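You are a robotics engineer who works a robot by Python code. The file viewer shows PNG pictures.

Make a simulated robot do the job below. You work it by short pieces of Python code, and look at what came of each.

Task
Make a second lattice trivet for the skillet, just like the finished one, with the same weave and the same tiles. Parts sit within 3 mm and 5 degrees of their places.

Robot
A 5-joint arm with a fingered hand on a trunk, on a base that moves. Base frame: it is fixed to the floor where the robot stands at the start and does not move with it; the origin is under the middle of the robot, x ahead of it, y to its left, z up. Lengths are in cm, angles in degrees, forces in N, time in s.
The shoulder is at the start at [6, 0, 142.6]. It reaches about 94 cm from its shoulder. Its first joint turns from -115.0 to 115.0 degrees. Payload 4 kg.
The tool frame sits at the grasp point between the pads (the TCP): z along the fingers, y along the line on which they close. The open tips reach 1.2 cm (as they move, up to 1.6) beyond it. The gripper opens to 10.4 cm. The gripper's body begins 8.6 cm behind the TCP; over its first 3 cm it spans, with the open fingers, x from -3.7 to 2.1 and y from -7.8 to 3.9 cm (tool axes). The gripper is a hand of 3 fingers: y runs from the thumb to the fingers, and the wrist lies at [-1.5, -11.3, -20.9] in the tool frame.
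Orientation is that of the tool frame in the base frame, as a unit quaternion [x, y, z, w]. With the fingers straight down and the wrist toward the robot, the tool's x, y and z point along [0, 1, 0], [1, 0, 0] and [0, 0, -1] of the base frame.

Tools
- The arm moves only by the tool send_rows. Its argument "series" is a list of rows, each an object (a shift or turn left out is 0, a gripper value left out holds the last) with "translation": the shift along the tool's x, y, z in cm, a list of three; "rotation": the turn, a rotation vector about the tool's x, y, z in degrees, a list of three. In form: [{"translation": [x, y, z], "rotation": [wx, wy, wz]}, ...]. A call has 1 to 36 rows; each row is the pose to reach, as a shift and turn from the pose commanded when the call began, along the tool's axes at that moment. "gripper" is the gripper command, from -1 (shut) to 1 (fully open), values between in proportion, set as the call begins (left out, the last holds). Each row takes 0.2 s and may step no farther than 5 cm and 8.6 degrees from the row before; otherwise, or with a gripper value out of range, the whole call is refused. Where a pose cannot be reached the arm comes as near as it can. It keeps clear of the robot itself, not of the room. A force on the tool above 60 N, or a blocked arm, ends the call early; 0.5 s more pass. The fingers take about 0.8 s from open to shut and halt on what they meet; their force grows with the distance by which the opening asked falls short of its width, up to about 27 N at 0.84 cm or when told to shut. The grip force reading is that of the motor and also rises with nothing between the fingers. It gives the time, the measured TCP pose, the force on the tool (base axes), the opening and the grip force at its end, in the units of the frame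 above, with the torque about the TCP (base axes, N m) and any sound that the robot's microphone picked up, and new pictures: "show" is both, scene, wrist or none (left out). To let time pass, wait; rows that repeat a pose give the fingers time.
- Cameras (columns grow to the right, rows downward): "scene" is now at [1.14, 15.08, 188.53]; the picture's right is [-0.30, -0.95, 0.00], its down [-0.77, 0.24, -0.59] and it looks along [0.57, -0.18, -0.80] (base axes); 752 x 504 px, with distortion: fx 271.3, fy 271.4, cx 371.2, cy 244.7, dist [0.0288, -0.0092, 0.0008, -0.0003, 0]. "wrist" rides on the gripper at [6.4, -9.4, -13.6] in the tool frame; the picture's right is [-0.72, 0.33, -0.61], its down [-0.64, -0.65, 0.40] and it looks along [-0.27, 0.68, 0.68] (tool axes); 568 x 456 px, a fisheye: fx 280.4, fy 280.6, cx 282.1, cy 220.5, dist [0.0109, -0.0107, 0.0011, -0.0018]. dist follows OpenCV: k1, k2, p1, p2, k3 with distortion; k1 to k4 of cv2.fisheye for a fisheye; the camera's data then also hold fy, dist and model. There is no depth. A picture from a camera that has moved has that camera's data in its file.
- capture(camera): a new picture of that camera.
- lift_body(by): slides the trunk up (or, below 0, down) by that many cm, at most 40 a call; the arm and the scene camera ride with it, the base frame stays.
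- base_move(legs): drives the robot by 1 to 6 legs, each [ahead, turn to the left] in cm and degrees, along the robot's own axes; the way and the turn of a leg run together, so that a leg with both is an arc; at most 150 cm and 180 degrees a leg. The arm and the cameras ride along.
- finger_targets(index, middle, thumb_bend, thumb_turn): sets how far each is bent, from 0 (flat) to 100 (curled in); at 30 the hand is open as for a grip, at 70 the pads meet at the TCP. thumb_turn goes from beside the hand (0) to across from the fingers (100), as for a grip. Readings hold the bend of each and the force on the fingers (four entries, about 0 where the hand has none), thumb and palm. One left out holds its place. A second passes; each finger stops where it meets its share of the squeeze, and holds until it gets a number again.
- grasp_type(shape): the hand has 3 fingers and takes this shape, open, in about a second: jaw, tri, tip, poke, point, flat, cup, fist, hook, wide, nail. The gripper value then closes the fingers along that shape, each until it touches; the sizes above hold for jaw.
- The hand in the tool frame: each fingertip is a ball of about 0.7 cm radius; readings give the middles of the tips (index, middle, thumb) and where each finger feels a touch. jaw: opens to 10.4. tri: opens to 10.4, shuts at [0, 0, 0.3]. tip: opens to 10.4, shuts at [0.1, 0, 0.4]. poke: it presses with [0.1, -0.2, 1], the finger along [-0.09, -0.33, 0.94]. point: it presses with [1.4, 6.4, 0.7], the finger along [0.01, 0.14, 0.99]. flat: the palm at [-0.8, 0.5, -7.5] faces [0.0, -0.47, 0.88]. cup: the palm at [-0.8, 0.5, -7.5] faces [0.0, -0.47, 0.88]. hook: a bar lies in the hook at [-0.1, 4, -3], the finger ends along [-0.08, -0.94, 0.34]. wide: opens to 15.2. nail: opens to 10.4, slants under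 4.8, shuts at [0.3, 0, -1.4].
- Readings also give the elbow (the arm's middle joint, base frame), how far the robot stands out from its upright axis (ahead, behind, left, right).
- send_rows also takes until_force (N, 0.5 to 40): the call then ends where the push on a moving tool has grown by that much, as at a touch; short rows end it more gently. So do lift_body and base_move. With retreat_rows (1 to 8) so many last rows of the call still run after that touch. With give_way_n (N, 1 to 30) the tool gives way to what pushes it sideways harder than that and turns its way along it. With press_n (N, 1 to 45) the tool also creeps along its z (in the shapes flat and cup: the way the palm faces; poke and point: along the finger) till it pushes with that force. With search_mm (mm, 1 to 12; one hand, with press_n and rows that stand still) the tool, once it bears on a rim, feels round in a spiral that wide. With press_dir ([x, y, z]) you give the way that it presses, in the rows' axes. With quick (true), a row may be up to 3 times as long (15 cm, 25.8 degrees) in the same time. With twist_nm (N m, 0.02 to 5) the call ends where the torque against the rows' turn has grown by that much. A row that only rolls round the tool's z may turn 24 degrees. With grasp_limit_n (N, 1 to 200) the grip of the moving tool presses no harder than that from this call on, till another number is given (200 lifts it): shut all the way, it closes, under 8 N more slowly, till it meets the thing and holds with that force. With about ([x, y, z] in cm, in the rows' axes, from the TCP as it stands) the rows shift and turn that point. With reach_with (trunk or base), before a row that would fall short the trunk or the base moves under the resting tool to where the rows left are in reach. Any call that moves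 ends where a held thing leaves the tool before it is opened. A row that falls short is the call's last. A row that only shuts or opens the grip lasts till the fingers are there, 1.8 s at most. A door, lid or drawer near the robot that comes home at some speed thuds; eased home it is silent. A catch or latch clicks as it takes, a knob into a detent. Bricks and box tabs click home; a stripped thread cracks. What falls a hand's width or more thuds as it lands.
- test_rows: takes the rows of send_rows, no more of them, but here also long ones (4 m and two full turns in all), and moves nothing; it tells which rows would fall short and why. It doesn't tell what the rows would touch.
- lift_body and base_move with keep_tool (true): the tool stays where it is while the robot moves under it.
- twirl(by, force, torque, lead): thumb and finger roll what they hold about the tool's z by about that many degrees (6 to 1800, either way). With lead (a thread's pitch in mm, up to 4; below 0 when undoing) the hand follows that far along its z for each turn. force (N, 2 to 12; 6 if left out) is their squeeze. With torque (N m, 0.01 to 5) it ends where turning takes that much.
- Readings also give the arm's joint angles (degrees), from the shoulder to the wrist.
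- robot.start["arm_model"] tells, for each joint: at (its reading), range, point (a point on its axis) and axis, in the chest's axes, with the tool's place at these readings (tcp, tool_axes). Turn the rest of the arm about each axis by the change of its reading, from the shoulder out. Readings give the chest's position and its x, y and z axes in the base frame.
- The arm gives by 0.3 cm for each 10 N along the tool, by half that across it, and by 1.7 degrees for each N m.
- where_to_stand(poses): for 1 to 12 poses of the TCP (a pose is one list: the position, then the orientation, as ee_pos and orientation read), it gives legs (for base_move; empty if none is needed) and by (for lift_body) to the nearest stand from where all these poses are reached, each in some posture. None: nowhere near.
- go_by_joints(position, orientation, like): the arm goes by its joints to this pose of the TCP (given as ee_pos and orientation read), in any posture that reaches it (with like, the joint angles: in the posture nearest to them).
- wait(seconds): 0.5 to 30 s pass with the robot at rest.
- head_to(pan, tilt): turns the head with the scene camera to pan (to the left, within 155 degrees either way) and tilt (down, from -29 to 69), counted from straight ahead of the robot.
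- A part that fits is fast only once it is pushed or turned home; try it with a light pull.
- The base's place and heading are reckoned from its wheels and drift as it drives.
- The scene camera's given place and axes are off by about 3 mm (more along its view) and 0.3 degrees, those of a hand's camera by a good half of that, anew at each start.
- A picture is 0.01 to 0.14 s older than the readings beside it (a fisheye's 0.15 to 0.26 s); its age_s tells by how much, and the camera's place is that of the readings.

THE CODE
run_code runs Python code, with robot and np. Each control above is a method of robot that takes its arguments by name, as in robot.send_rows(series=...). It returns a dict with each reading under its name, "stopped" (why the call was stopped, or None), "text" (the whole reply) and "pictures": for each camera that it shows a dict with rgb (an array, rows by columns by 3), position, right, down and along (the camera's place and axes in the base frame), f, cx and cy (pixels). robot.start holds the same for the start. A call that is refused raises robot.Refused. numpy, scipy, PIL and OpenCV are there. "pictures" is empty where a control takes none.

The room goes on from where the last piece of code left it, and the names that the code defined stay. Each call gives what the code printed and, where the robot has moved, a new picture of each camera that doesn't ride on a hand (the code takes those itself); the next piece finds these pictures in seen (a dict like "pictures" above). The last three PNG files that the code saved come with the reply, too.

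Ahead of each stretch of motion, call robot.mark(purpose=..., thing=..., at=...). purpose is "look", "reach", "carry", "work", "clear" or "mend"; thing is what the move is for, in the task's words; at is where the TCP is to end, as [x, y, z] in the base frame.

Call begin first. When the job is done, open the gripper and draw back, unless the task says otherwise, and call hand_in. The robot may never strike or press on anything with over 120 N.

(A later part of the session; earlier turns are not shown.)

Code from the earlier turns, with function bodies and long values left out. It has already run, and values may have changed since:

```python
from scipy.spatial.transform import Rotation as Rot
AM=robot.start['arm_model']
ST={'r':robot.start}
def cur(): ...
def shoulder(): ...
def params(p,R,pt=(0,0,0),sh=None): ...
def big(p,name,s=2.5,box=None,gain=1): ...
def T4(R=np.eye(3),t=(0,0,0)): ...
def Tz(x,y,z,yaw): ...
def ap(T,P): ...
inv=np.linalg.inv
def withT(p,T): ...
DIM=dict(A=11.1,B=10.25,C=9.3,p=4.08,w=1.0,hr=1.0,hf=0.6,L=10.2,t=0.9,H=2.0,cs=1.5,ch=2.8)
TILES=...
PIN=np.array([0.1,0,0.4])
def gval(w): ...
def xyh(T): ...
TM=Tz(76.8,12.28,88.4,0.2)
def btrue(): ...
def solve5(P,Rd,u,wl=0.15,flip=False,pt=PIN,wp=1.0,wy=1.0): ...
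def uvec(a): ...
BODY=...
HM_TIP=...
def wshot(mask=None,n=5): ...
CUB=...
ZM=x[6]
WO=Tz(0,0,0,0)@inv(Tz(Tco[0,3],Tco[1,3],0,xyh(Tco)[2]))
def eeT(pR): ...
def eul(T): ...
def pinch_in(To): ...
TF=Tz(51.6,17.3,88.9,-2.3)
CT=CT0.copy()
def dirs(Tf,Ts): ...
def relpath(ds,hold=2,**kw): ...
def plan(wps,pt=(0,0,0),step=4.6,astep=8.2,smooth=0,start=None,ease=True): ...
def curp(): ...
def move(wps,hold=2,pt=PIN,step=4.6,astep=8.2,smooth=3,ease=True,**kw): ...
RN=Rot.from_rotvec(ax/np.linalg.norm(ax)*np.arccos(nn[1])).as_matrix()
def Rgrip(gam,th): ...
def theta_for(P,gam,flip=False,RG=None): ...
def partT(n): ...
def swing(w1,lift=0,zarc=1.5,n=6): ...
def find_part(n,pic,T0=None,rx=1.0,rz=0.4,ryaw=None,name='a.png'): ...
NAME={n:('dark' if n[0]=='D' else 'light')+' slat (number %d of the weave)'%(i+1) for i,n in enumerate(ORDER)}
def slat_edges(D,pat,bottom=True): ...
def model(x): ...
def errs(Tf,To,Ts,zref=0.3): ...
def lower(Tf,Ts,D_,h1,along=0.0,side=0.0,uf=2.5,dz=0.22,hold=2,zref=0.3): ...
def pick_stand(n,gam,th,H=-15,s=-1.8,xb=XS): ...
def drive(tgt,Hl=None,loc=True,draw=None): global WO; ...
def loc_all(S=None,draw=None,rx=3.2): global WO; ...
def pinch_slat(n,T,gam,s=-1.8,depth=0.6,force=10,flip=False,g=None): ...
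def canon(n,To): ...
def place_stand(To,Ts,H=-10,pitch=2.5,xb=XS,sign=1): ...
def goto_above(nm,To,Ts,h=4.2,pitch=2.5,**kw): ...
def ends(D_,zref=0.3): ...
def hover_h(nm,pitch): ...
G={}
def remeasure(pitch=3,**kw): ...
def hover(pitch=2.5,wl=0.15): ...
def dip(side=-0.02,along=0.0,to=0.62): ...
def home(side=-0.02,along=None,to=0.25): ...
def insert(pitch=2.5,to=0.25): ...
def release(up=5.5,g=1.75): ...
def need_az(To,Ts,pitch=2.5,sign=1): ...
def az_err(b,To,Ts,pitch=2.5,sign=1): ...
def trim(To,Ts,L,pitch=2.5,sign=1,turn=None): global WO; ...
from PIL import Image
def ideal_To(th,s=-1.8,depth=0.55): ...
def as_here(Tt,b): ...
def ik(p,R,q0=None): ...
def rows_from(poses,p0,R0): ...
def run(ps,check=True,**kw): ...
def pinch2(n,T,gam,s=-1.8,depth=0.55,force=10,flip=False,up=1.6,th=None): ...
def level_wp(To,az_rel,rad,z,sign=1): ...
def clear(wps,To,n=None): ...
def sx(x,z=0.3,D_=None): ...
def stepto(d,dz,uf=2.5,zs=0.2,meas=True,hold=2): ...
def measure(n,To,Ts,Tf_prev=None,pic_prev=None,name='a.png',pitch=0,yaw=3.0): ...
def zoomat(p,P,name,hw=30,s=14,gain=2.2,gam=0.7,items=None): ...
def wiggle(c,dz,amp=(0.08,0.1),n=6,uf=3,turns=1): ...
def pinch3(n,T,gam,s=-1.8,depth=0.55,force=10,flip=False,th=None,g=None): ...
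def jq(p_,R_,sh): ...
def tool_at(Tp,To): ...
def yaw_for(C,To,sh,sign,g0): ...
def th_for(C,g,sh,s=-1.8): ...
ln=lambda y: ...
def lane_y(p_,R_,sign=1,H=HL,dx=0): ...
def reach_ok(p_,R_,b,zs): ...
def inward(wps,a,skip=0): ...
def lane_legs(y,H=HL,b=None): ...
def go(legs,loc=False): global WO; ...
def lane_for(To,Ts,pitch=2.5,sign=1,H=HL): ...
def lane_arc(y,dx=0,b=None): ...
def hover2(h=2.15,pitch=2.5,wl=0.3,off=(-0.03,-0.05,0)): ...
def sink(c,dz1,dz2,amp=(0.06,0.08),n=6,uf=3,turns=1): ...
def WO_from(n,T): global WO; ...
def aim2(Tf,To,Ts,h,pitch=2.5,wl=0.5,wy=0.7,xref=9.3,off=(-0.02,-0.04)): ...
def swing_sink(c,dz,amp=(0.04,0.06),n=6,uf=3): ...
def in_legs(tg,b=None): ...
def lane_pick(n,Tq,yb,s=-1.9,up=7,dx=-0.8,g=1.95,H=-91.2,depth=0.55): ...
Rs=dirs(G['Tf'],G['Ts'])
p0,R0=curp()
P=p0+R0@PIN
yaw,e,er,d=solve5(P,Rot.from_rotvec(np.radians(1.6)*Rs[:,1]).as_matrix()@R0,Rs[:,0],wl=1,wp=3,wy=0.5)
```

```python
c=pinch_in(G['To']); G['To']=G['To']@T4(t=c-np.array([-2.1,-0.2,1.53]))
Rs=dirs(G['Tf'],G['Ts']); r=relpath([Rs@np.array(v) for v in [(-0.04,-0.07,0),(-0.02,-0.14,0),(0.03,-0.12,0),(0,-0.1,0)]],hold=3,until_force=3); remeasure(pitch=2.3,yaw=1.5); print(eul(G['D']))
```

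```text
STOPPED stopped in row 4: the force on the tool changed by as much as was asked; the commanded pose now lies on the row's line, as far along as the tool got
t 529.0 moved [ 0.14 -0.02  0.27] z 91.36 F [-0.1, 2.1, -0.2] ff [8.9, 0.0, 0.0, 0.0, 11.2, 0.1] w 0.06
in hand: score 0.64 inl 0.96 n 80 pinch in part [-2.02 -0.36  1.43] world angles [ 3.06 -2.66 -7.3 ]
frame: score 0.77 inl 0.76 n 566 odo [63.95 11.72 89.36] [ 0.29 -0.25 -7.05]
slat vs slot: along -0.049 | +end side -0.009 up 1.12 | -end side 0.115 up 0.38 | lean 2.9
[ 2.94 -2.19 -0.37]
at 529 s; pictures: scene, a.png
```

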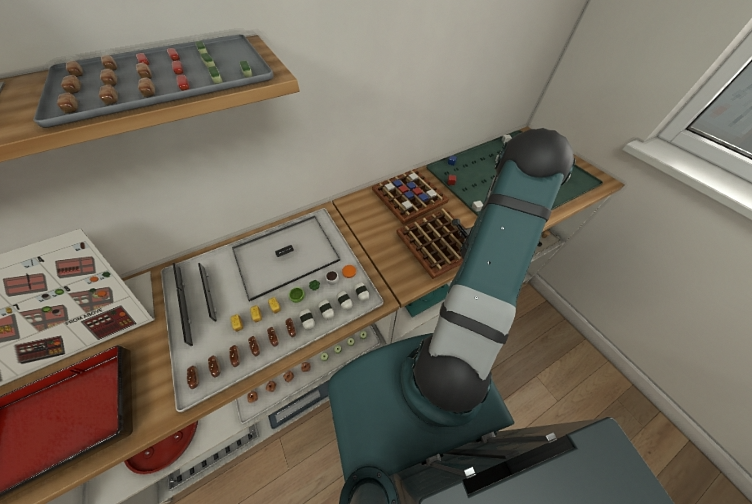

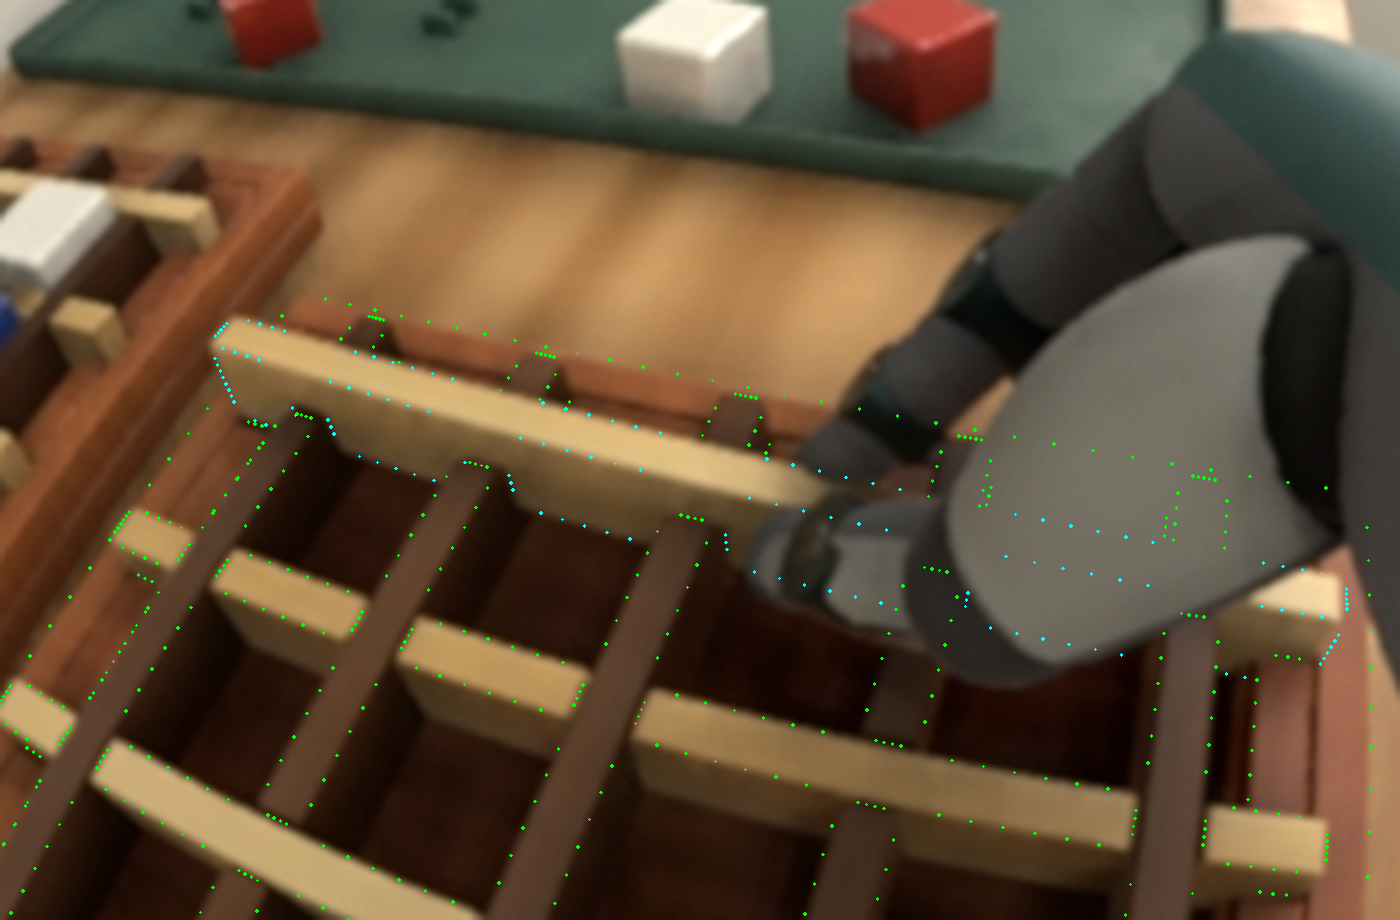

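```python
import inspect,time
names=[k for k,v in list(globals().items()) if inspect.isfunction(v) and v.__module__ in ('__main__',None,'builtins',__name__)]
print(names)
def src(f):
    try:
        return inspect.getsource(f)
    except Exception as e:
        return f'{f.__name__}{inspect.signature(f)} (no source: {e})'
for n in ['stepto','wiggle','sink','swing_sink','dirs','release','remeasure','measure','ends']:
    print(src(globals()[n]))
print({k:(v if not isinstance(v,np.ndarray) else np.round(v,2).tolist()) for k,v in G.items() if k not in ('pic',)} if all(not isinstance(v,dict) for v in G.values()) else list(G.keys()))
```

```text
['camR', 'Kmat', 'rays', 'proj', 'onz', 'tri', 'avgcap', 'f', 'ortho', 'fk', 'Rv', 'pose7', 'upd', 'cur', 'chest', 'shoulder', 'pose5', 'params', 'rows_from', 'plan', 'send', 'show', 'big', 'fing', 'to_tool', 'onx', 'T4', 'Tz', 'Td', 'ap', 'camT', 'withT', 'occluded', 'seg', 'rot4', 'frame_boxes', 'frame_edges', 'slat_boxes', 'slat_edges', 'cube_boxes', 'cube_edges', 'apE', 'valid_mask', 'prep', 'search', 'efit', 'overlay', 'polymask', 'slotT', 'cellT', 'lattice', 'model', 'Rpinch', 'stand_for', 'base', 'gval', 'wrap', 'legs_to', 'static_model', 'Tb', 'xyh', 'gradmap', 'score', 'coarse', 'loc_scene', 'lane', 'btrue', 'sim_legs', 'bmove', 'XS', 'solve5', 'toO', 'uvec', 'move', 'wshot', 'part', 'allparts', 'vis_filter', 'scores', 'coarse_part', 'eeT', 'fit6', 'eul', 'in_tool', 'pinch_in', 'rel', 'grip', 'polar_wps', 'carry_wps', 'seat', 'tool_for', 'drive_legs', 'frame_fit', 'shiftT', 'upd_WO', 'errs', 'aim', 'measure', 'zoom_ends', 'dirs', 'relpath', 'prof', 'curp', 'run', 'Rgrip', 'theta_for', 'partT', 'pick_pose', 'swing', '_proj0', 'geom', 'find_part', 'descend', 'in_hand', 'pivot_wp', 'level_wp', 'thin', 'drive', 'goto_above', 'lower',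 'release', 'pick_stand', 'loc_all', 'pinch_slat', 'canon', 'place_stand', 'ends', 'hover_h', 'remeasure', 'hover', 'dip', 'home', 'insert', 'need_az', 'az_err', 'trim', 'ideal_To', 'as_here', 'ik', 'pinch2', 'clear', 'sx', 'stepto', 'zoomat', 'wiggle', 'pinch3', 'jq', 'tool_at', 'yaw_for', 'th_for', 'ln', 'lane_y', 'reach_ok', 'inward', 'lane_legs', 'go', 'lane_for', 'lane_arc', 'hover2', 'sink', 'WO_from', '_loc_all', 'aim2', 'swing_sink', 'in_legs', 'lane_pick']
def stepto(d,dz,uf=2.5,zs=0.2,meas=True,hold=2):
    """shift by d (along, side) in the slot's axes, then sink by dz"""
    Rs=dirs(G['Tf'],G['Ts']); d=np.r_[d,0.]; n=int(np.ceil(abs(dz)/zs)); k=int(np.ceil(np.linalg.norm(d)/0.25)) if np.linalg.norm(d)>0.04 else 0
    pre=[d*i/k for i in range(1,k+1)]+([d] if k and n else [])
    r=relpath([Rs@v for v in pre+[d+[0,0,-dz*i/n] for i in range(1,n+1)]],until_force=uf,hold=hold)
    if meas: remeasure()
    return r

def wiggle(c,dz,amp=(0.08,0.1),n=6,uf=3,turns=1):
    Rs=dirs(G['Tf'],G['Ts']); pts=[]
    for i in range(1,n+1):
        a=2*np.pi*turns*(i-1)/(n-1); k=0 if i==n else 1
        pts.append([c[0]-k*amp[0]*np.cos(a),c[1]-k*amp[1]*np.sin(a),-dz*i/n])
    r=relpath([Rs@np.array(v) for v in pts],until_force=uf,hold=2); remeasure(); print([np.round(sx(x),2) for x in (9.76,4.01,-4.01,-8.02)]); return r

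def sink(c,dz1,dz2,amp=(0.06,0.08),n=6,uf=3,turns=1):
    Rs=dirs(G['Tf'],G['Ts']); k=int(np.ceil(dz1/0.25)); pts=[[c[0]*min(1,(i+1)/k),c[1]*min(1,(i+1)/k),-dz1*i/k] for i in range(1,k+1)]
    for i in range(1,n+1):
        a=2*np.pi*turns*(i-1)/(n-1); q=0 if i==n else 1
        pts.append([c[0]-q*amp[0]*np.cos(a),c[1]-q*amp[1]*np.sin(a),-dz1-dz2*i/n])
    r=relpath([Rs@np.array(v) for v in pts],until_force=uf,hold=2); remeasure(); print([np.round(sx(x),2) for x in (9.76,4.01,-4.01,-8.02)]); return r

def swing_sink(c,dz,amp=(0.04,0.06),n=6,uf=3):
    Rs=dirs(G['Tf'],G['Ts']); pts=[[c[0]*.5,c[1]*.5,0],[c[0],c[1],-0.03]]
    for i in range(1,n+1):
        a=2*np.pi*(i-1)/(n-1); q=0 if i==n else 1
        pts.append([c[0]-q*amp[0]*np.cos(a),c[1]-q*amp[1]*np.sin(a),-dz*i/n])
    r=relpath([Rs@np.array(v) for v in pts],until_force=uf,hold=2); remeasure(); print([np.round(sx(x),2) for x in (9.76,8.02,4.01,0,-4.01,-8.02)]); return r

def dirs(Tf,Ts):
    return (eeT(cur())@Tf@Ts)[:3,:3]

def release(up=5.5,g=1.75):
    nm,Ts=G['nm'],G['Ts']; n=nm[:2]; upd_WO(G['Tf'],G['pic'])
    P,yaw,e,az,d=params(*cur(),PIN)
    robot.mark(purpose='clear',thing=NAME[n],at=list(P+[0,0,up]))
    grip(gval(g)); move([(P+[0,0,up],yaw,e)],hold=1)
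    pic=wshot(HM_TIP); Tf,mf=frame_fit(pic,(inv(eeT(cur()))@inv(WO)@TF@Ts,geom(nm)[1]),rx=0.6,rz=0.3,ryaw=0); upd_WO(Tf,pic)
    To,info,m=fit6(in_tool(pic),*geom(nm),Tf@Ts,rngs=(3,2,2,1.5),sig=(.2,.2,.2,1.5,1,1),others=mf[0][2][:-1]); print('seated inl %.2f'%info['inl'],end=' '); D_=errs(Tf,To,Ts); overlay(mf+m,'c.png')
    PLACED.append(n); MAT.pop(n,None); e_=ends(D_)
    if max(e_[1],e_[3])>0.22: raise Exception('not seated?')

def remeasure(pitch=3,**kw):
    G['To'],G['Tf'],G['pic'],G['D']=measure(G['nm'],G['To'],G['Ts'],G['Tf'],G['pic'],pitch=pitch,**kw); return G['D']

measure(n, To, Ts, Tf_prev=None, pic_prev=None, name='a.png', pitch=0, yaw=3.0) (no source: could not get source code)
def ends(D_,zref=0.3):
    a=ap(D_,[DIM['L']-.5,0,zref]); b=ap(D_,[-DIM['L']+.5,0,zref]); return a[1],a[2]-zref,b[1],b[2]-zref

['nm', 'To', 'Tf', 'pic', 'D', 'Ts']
at 529 s; pictures: none, as the robot has not moved
```

```python
D=remeasure()
print([np.round(sx(x),2) for x in (9.76,8.02,4.01,0,-4.01,-8.02,-9.76)])
big(G['pic'],'b.png',s=2.2,gain=1.4)
r=ST['r']; print(r['text'])
```

```text
in hand: score 0.64 inl 0.95 n 80 pinch in part [-2.01 -0.43  1.33] world angles [ 3.13 -2.19 -7.6 ]
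frame: score 0.78 inl 0.76 n 568 odo [63.95 11.72 89.36] [ 0.29 -0.25 -7.06]
slat vs slot: along -0.050 | +end side -0.013 up 1.12 | -end side 0.149 up 0.43 | lean 2.9
[array([-0.01,  1.12]), array([0.  , 1.06]), array([0.03, 0.92]), array([0.07, 0.78]), array([0.1 , 0.63]), array([0.13, 0.49]), array([0.15, 0.43])]
t: 529.0
ee_pos: [60.47, 3.71, 91.59]
orientation: [0.931, -0.095, 0.349, 0.05]
ft_force: [-0.1, 2.1, -0.2]
ft_torque: [-0.02, 0.01, -0.01]
grip_width: 0.06
grasp_force: 9.9
shape: tip
bend: [69.0, 100.0, 68.0, 100.0]
finger forces: [8.9, 0.0, 0.0, 0.0, 11.2, 0.1]
fingertips: [[0.36, 0.56, 0.46], [-0.91, -0.3, -5.86], [0.17, -1.25, 0.32]]
touch: [[0.26, 0.12, 0.38], -, [0.18, -0.57, 0.36]]
joint angles: [43.0, 46.6, 0.0, 125.0, 0.0, -45.9, 54.2]
elbow: [44.36, 26.23, 140.62]
joints allow a turn about the tool's z of: [0.0, 0.0]
trunk travel left (down, up): [-71.1, 27.9]
robot x, y, heading: [25.79, 51.81, -18.7]
stands out: [50.3, 28.6, 32.6, 39.5]
chest position: [25.61, 52.11, 119.85]
chest axes: [[0.9467, -0.3221, 0.0001], [0.3221, 0.9467, -0.0002], [0.0, 0.0002, 1.0]]
head pan, tilt: [-17.4, 53.5]
stops so far: 2
stopped in row 4: the force on the tool changed by as much as was asked; the commanded pose now lies on the row's line, as far along as the tool got
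at 529 s; pictures: a.png, b.png
```

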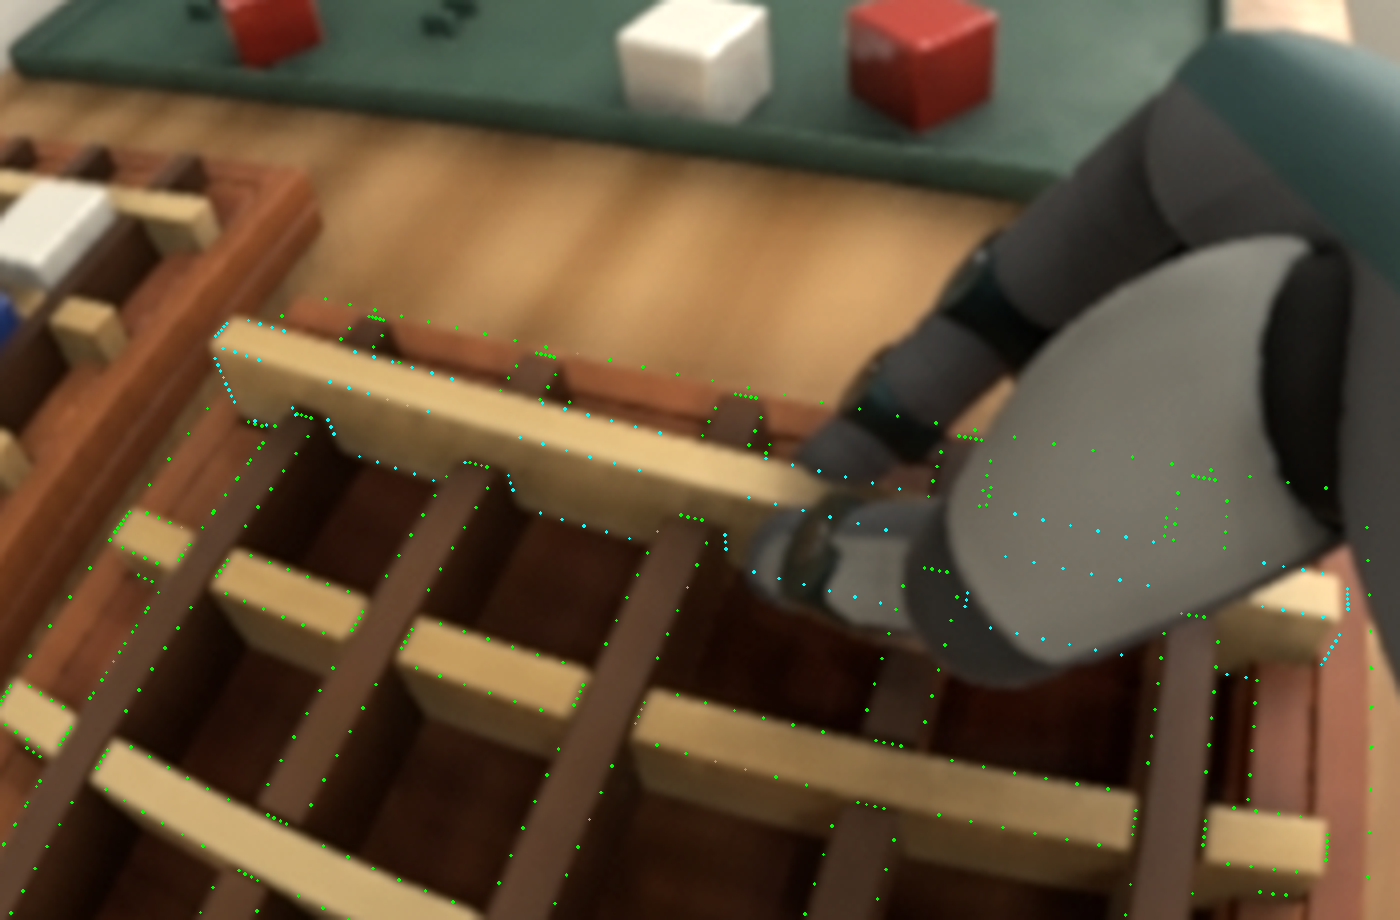

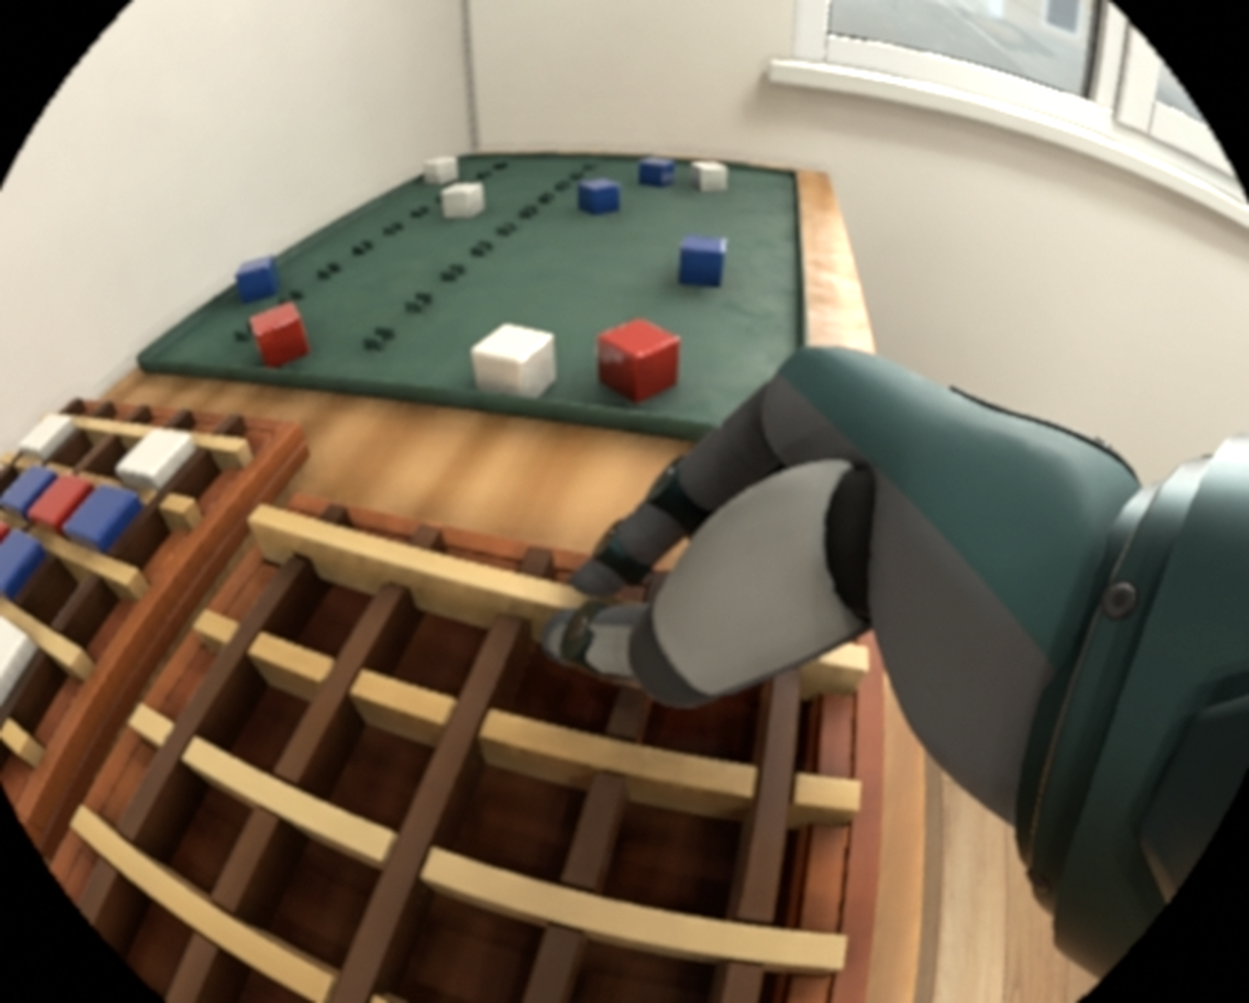

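```python
P=params(*cur(),PIN)[0]
robot.mark(purpose='carry',thing=NAME['L5'],at=list(P+[0,0.08,-0.25]))
r=swing_sink((0.0,0.10),0.28,amp=(0.05,0.03),uf=3.5)
```

```text
t 531.2 moved [ 0.06  0.02 -0.39] z 90.97 F [-0.14, 0.65, -0.04] ff [10.1, 0.0, 0.1, 0.0, 10.7, 0.0] w 0.07
in hand: score 0.57 inl 0.90 n 71 pinch in part [-2.01 -0.38  1.36] world angles [ 1.91 -1.8  -7.38]
frame: score 0.78 inl 0.77 n 563 odo [63.98 11.67 89.24] [ 0.21 -0.32 -7.12]
slat vs slot: along -0.047 | +end side 0.050 up 0.73 | -end side 0.121 up 0.22 | lean 1.5
[array([0.05, 0.73]), array([0.06, 0.69]), array([0.07, 0.58]), array([0.09, 0.47]), array([0.1 , 0.37]), array([0.11, 0.26])]
at 531 s; pictures: scene, a.png
```

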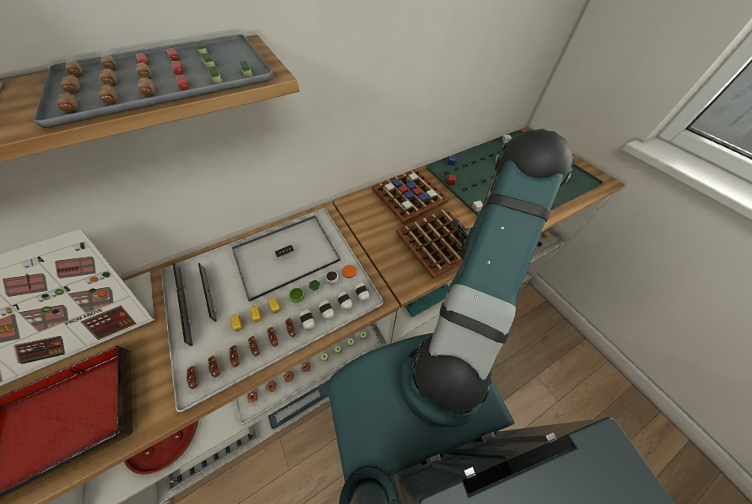

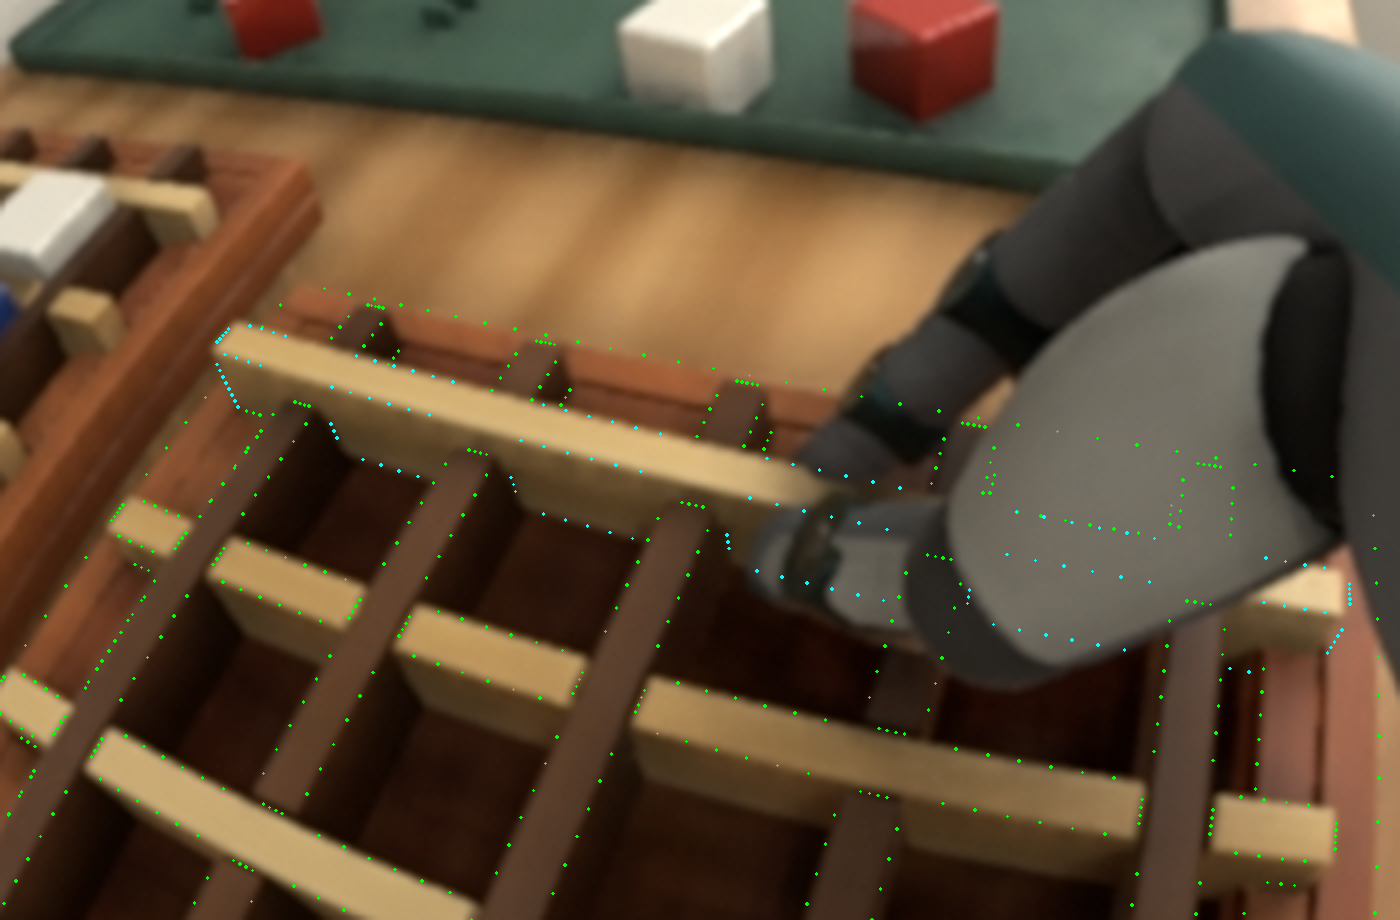

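```python
release(up=5.5,g=1.55)
```

```text
base true [ 10.17  54.09 -13.88] frame z 89.24
t 532.5 None w 2.07 gf 0.0 ff [4.8, 0.0, 0.0, 0.0, 0.1, 0.0] tips [[0.01, 1.84, 0.29], [-0.86, -0.43, -4.9], [0.02, -1.62, 0.35]] F [0.4, 0.86, 1.31]
t 533.7 rows 4 at [60.84  3.94 96.22] err [-0.02  0.29 -0.25] yaw 0.16 e -0.02 F [0.8, 0.4, -0.1] ff [0.0, 0.0, 0.0, 0.0, 0.1, 0.2] w 1.32
frame: score 0.84 inl 0.83 n 622 odo [63.87 11.84 89.46] [ 0.3  -0.22 -6.98]
base true [ 10.38  54.03 -14.02] frame z 89.46
seated inl 0.93 slat vs slot: along 0.006 | +end side 0.016 up 0.01 | -end side 0.109 up 0.08 | lean 0.3
at 534 s; pictures: scene, c.png
```

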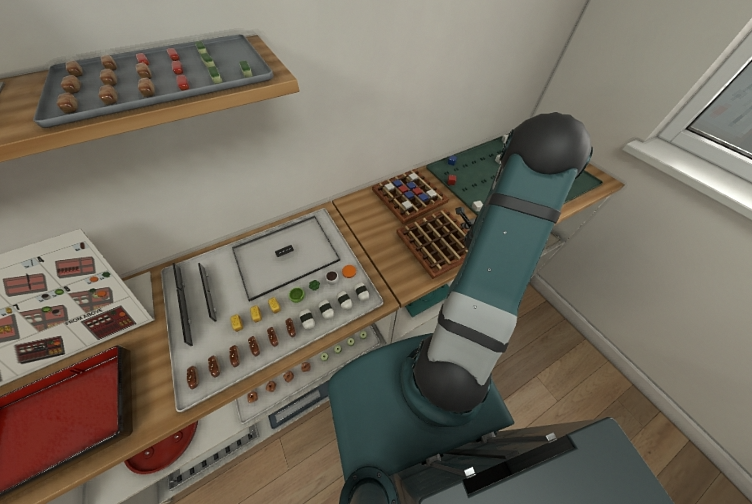

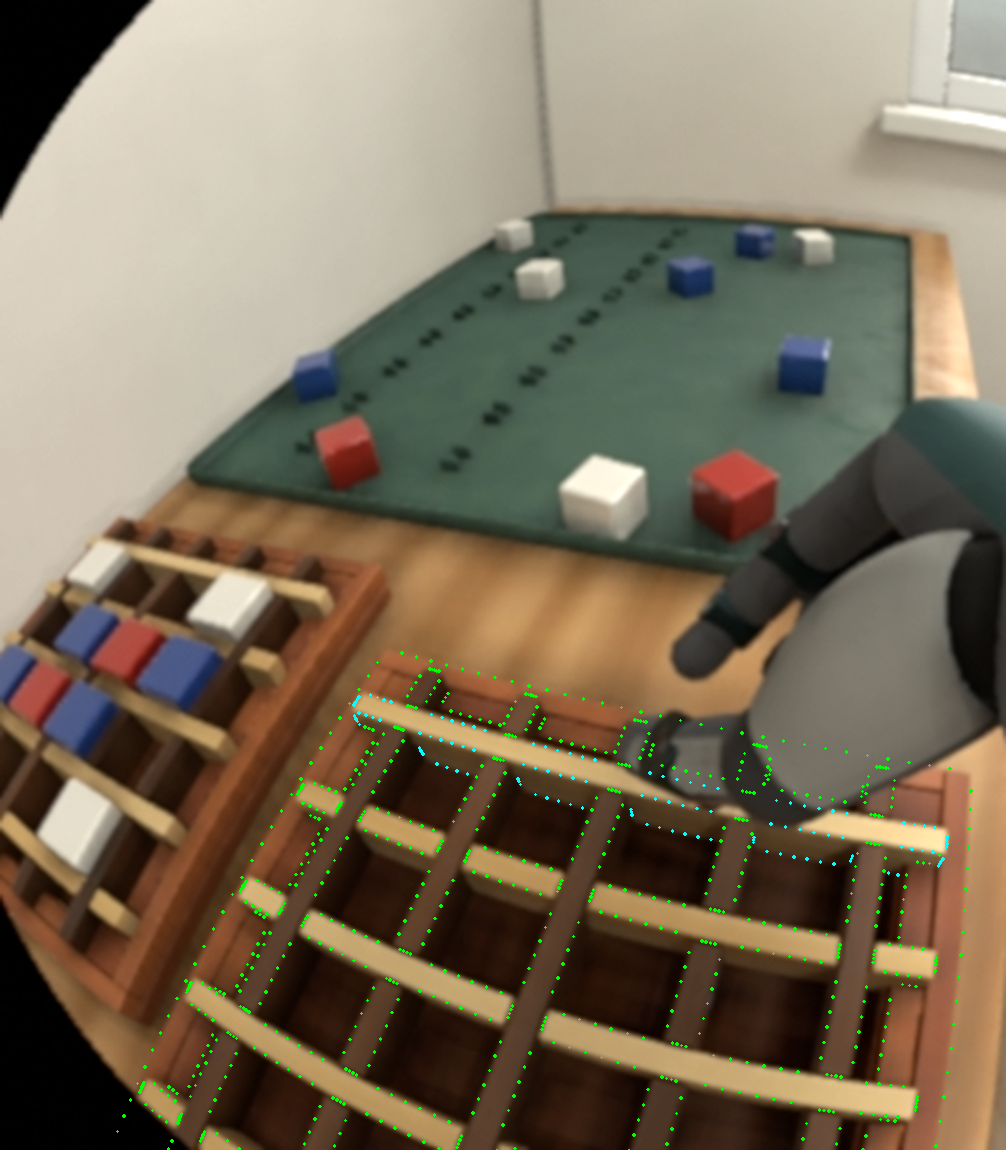

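```python
print(AM); print(TILES); print(NAME); print(TF,TM,ZM); print(BODY); print(ST['r']['text']); print(btrue(), shoulder(), ap(WO,shoulder()))
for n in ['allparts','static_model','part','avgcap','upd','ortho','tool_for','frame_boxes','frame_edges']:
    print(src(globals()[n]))
```

```text
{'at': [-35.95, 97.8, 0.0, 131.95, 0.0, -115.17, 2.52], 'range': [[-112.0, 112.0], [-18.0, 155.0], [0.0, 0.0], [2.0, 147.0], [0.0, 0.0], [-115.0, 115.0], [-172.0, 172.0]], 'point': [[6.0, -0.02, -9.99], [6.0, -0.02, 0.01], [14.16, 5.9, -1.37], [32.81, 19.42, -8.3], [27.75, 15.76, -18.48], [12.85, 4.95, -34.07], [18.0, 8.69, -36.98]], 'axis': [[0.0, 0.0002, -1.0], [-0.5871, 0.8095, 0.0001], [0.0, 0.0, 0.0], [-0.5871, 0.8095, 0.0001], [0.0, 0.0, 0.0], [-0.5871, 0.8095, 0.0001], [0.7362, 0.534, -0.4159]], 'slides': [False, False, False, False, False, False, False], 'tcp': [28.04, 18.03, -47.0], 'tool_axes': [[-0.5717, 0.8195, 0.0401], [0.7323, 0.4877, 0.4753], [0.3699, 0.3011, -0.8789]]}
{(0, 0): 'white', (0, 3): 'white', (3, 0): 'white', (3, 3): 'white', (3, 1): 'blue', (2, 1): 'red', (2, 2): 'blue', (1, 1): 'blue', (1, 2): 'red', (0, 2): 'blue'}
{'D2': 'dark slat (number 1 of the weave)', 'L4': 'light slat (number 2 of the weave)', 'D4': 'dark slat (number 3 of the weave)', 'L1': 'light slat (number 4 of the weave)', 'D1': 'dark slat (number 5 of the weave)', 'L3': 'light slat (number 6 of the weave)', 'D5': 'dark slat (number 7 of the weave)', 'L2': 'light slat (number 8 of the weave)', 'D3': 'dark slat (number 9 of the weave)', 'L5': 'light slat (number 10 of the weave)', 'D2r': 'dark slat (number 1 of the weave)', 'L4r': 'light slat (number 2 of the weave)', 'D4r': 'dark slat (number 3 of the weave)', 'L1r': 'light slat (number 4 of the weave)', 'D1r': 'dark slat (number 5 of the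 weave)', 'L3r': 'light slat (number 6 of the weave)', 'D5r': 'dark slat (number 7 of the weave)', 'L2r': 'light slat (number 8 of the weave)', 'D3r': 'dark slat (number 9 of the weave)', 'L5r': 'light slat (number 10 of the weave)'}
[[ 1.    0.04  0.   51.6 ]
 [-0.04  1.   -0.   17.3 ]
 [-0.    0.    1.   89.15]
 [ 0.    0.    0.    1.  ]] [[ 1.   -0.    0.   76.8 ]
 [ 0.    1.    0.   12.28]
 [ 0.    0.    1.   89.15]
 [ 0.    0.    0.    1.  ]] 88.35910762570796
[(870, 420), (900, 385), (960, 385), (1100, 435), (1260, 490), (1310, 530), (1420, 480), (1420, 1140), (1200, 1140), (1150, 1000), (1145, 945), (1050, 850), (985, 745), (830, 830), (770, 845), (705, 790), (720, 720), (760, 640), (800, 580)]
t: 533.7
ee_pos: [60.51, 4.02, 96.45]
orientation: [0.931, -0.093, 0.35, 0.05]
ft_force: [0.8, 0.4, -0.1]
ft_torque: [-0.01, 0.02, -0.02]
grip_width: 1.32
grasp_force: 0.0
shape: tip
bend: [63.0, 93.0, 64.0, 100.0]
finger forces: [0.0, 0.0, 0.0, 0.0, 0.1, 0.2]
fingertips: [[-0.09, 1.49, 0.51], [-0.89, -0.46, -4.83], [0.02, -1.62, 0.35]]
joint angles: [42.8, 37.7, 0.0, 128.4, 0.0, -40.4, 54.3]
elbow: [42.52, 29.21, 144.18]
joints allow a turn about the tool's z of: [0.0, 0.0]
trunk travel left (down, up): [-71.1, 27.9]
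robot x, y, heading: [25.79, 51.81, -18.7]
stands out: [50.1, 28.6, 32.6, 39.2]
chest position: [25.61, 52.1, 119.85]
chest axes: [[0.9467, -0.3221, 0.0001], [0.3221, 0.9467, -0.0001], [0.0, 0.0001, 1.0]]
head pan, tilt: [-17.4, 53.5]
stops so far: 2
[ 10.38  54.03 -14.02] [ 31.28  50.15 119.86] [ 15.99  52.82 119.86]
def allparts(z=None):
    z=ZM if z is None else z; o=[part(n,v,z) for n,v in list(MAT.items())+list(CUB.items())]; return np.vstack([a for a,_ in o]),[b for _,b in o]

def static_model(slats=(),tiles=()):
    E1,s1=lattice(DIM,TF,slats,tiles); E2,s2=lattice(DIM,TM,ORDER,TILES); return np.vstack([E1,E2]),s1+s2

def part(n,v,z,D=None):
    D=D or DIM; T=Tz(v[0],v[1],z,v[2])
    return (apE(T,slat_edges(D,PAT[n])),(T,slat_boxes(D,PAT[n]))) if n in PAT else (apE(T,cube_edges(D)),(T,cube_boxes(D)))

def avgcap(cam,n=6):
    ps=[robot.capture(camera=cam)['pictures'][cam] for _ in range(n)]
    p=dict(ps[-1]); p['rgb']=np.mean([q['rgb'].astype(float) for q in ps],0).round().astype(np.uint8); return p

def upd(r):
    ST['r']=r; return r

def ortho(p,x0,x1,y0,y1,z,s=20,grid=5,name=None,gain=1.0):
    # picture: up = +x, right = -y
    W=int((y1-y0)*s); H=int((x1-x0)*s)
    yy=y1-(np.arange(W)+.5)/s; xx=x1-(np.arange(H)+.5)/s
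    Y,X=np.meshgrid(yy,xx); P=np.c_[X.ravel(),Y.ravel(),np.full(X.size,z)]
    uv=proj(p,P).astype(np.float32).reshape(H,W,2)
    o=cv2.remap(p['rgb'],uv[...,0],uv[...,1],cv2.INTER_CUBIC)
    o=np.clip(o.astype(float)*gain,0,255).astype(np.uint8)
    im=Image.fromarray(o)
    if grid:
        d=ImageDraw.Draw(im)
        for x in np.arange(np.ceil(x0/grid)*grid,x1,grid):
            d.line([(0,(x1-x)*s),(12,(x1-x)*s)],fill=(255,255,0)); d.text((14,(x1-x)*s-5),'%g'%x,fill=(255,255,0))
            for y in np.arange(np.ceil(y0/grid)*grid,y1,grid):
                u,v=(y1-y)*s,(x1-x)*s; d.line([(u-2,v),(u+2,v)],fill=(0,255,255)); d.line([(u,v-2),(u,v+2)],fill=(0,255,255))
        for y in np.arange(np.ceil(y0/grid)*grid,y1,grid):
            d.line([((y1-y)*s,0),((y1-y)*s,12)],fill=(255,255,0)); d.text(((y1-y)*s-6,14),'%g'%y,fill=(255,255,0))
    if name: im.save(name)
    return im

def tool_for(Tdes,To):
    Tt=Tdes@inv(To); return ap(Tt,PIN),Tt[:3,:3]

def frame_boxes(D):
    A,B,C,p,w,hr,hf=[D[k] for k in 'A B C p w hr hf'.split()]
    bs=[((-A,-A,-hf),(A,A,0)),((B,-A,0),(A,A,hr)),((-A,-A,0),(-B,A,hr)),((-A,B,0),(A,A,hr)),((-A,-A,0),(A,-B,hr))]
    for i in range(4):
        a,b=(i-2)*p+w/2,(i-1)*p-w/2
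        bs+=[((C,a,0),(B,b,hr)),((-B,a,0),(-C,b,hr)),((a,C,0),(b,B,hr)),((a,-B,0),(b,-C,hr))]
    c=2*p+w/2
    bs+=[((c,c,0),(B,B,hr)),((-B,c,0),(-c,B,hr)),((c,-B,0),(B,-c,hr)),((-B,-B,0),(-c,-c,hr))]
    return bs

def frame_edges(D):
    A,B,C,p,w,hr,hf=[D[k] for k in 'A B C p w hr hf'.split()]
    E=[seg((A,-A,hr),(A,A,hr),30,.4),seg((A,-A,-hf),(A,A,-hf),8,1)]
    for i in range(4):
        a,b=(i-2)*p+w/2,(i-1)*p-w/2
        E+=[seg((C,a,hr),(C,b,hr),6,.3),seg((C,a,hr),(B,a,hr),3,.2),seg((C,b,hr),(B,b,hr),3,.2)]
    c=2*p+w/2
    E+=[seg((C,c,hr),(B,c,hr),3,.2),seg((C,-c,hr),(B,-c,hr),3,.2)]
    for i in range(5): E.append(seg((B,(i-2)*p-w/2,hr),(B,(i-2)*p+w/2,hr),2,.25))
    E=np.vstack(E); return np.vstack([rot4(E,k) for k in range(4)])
at 534 s; pictures: none, as the robot has not moved
```

```python
pic=wshot(HM_TIP,n=12)
p=withT(pic,eeT(pic['ee'])@CT)
ims=[]
for n in ['white1','red2']:
    T=partT(n); ims.append(zoomat(p,T[:3,3]+[0,0,1.3],'t.png',hw=28,s=11,gain=1.0,gam=0.9))
o=Image.new('RGB',(ims[0].width*2,ims[0].height)); o.paste(ims[0],(0,0)); o.paste(ims[1],(ims[0].width,0)); o.save('a.png')
Tm=inv(WO)@TM
zoomat(p,ap(Tm,[-3,0,2.5]),'b.png',hw=70,s=8,gain=1.3,gam=0.8)
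for n in ['white1','red2','red1','blue1']: find_part(n,pic,name='c.png' if n=='red2' else None)
```

```text
white1 score 0.79 inl 0.89 n 47 [ 67.37 -12.44  88.14] [ -0.05  -0.06 -19.61] moved [ 0.58 -0.52 -0.22]
red2 score 0.74 inl 0.86 n 51 [ 60.99 -13.6   88.1 ] [  0.    -0.08 -42.2 ] moved [ 0.62 -0.45 -0.26]
red1 score 0.79 inl 0.86 n 51 [ 84.17 -14.93  88.67] [  0.    -0.08 -46.7 ] moved [0.19 0.19 0.31]
blue1 score 0.69 inl 0.86 n 50 [ 57.77 -27.48  88.73] [-0.01 -0.04 -6.22] moved [0.11 0.25 0.37]
at 534 s; pictures: a.png, b.png, c.png
```

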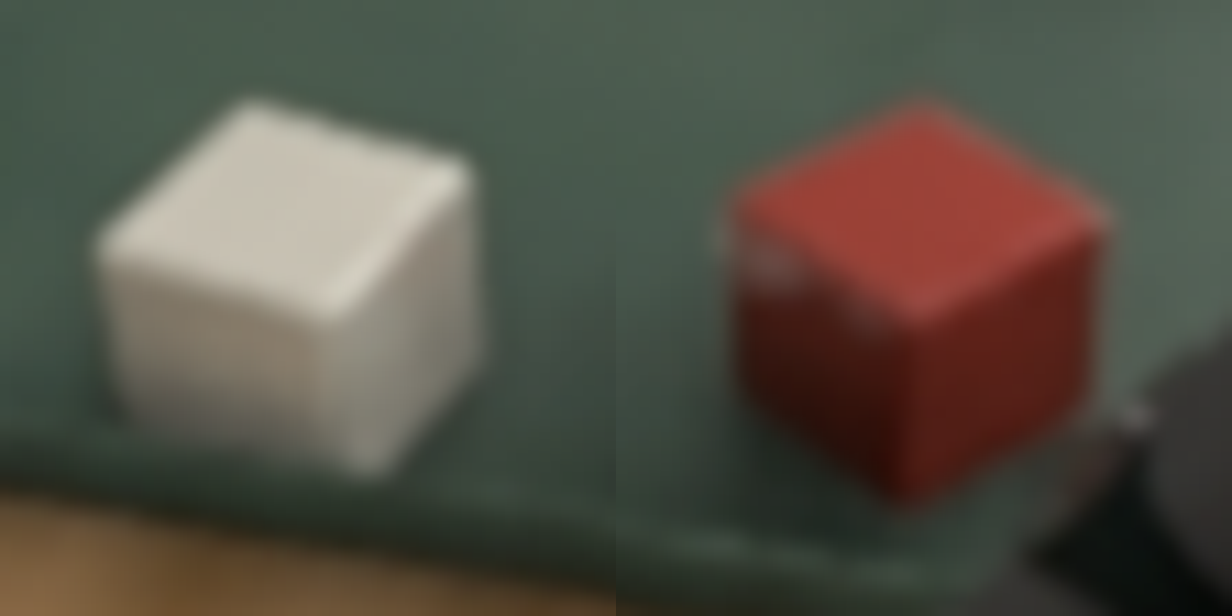

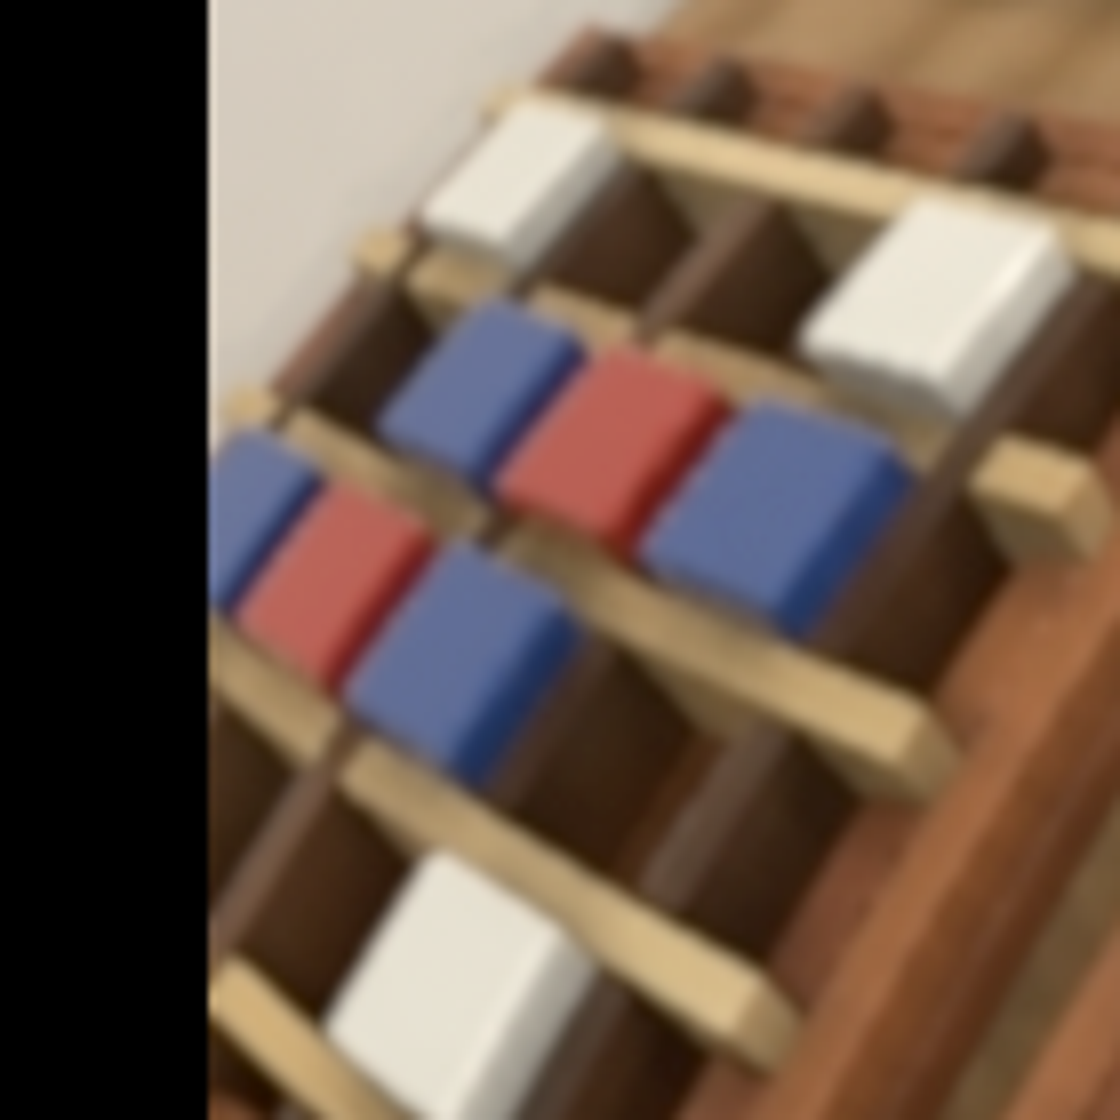

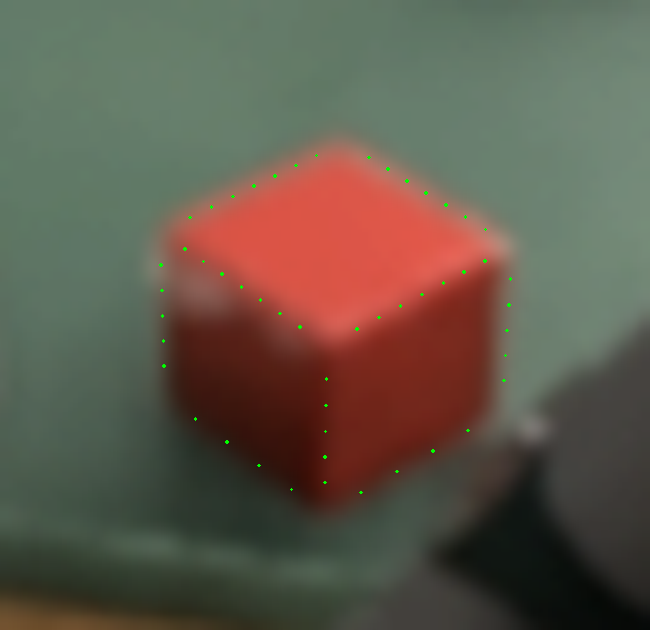

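```python
print(RN, np.degrees(Rot.from_matrix(RN).as_rotvec()))
TN={n:n[:-1]+' tile' for n in CUB}
def cubeT(T,gam):
    """the cube's frame with its -y along the closing direction nearest to gam (reported frame)"""
    g=xyh(T)[2]; k=np.round((gam+90-g)/90); return T@Tz(0,0,0,90*k)
def cube_pose(T,depth=0.6,up=0,th=None,wl=0.5):
    g=xyh(T)[2]-90; P=T[:3,3]+[0,0,DIM['ch']-depth]; th0=theta_for(P,g); th=th0 if th is None else th
    yaw,e,er,d=solve5(P+[0,0,up],Rgrip(g,th),uvec(g+90),wl=wl); print('theta %.1f (free %.1f) err'%(th,th0),er,'wrist dist %.1f'%d,P)
    return (P+[0,0,up],yaw,e)
Tq=cubeT(find_part('red2',pic,name=None),-40); Tq[2,3]=ZM
w=cube_pose(Tq,up=4.5); print(w, params(*cur(),PIN))
wps=swing(w,zarc=1.0,n=4)
for p_,R_ in plan(wps,PIN,4.6,8.2,3): print(np.round(ap(WO,p_+R_@PIN),1), np.round(ap(WO@eeT((p_,R_)),CT[:3,3]),1), np.round(jq(p_,R_,shoulder())))
```

```text
[[ 1.    0.05 -0.  ]
 [-0.05  1.   -0.03]
 [-0.    0.03  1.  ]] [ 2.    0.   -3.15]
red2 score 0.74 inl 0.86 n 51 [ 60.99 -13.6   88.1 ] [  0.    -0.08 -42.2 ] moved [ 0.62 -0.45 -0.26]
theta -17.2 (free -17.2) err [ 0. -0.  0.] wrist dist 57.3 [ 60.99 -13.6   90.36]
(array([ 60.99, -13.6 ,  94.86]), np.float64(-39.20805157426241), np.float64(42.93066823601532)) (array([60.84,  3.94, 96.22]), np.float64(-115.91473404469322), np.float64(54.39507925920224), np.float64(-61.59882361672459), np.float64(36.93997714369219))
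[49.3  8.8 96.3] [ 46.3  19.4 110.6] [ 37. 128. -40. -62.  52.  36.]
[49.5  7.6 96.4] [ 47.   18.5 110.6] [ 39. 125. -36. -62.  47.  38.]
[49.8  5.9 96.5] [ 47.9  17.2 110.5] [ 41. 121. -31. -62.  38.  40.]
[50.1  4.1 96.6] [ 48.7  15.9 110.2] [ 43. 117. -27. -63.  30.  42.]
[50.3  2.3 96.6] [ 49.3  14.6 109.8] [ 45. 112. -22. -63.  22.  45.]
[50.5  0.5 96.5] [ 49.8  13.2 109.3] [ 47. 107. -18. -64.  14.  47.]
[50.6 -1.3 96.3] [ 50.   11.8 108.7] [ 49. 102. -13. -64.   5.  49.]
[50.7 -3.2 96. ] [ 50.1  10.3 108. ] [ 51.  97.  -9. -64.  -3.  51.]
[50.8 -5.  95.6] [ 50.    8.9 107.3] [ 54.  92.  -5. -64. -11.  53.]
[50.8 -6.4 95.3] [ 49.9   7.7 106.7] [ 55.  88.  -2. -65. -17.  55.]
[50.8 -7.4 95.1] [ 49.7   6.8 106.2] [ 56.  85.  -0. -65. -22.  56.]
[50.8 -8.1 94.9] [ 49.6   6.2 106. ] [ 57.  83.   1. -65. -25.  57.]
[50.8 -8.3 94.9] [ 49.5   6.  105.9] [ 57.  82.   2. -65. -26.  57.]
at 534 s; pictures: none, as the robot has not moved
```

```python
robot.mark(purpose='reach',thing='red tile',at=list(w[0]-[0,0,4.5]))
r=move(wps,hold=1,gripper=gval(4.5))
print(r['fingertips'],r['bend'])
pic=wshot(np.zeros((456,568),bool),n=8); big(pic,'b.png',s=2.5,gain=1.3)
```

```text
t 536.8 rows 13 at [ 60.73 -14.03  94.92] err [-0.26 -0.43  0.06] yaw -0.43 e -0.09 F [-0.3, -0.9, 0.2] ff [0.0, 0.0, 0.1, 0.1, 0.0, 0.0] w 4.42
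[[0.03, 2.88, 0.37], [-0.89, -0.46, -4.83], [-0.05, -3.05, 0.32]] [52.0, 93.0, 54.0, 100.0]
at 537 s; pictures: scene, b.png
```

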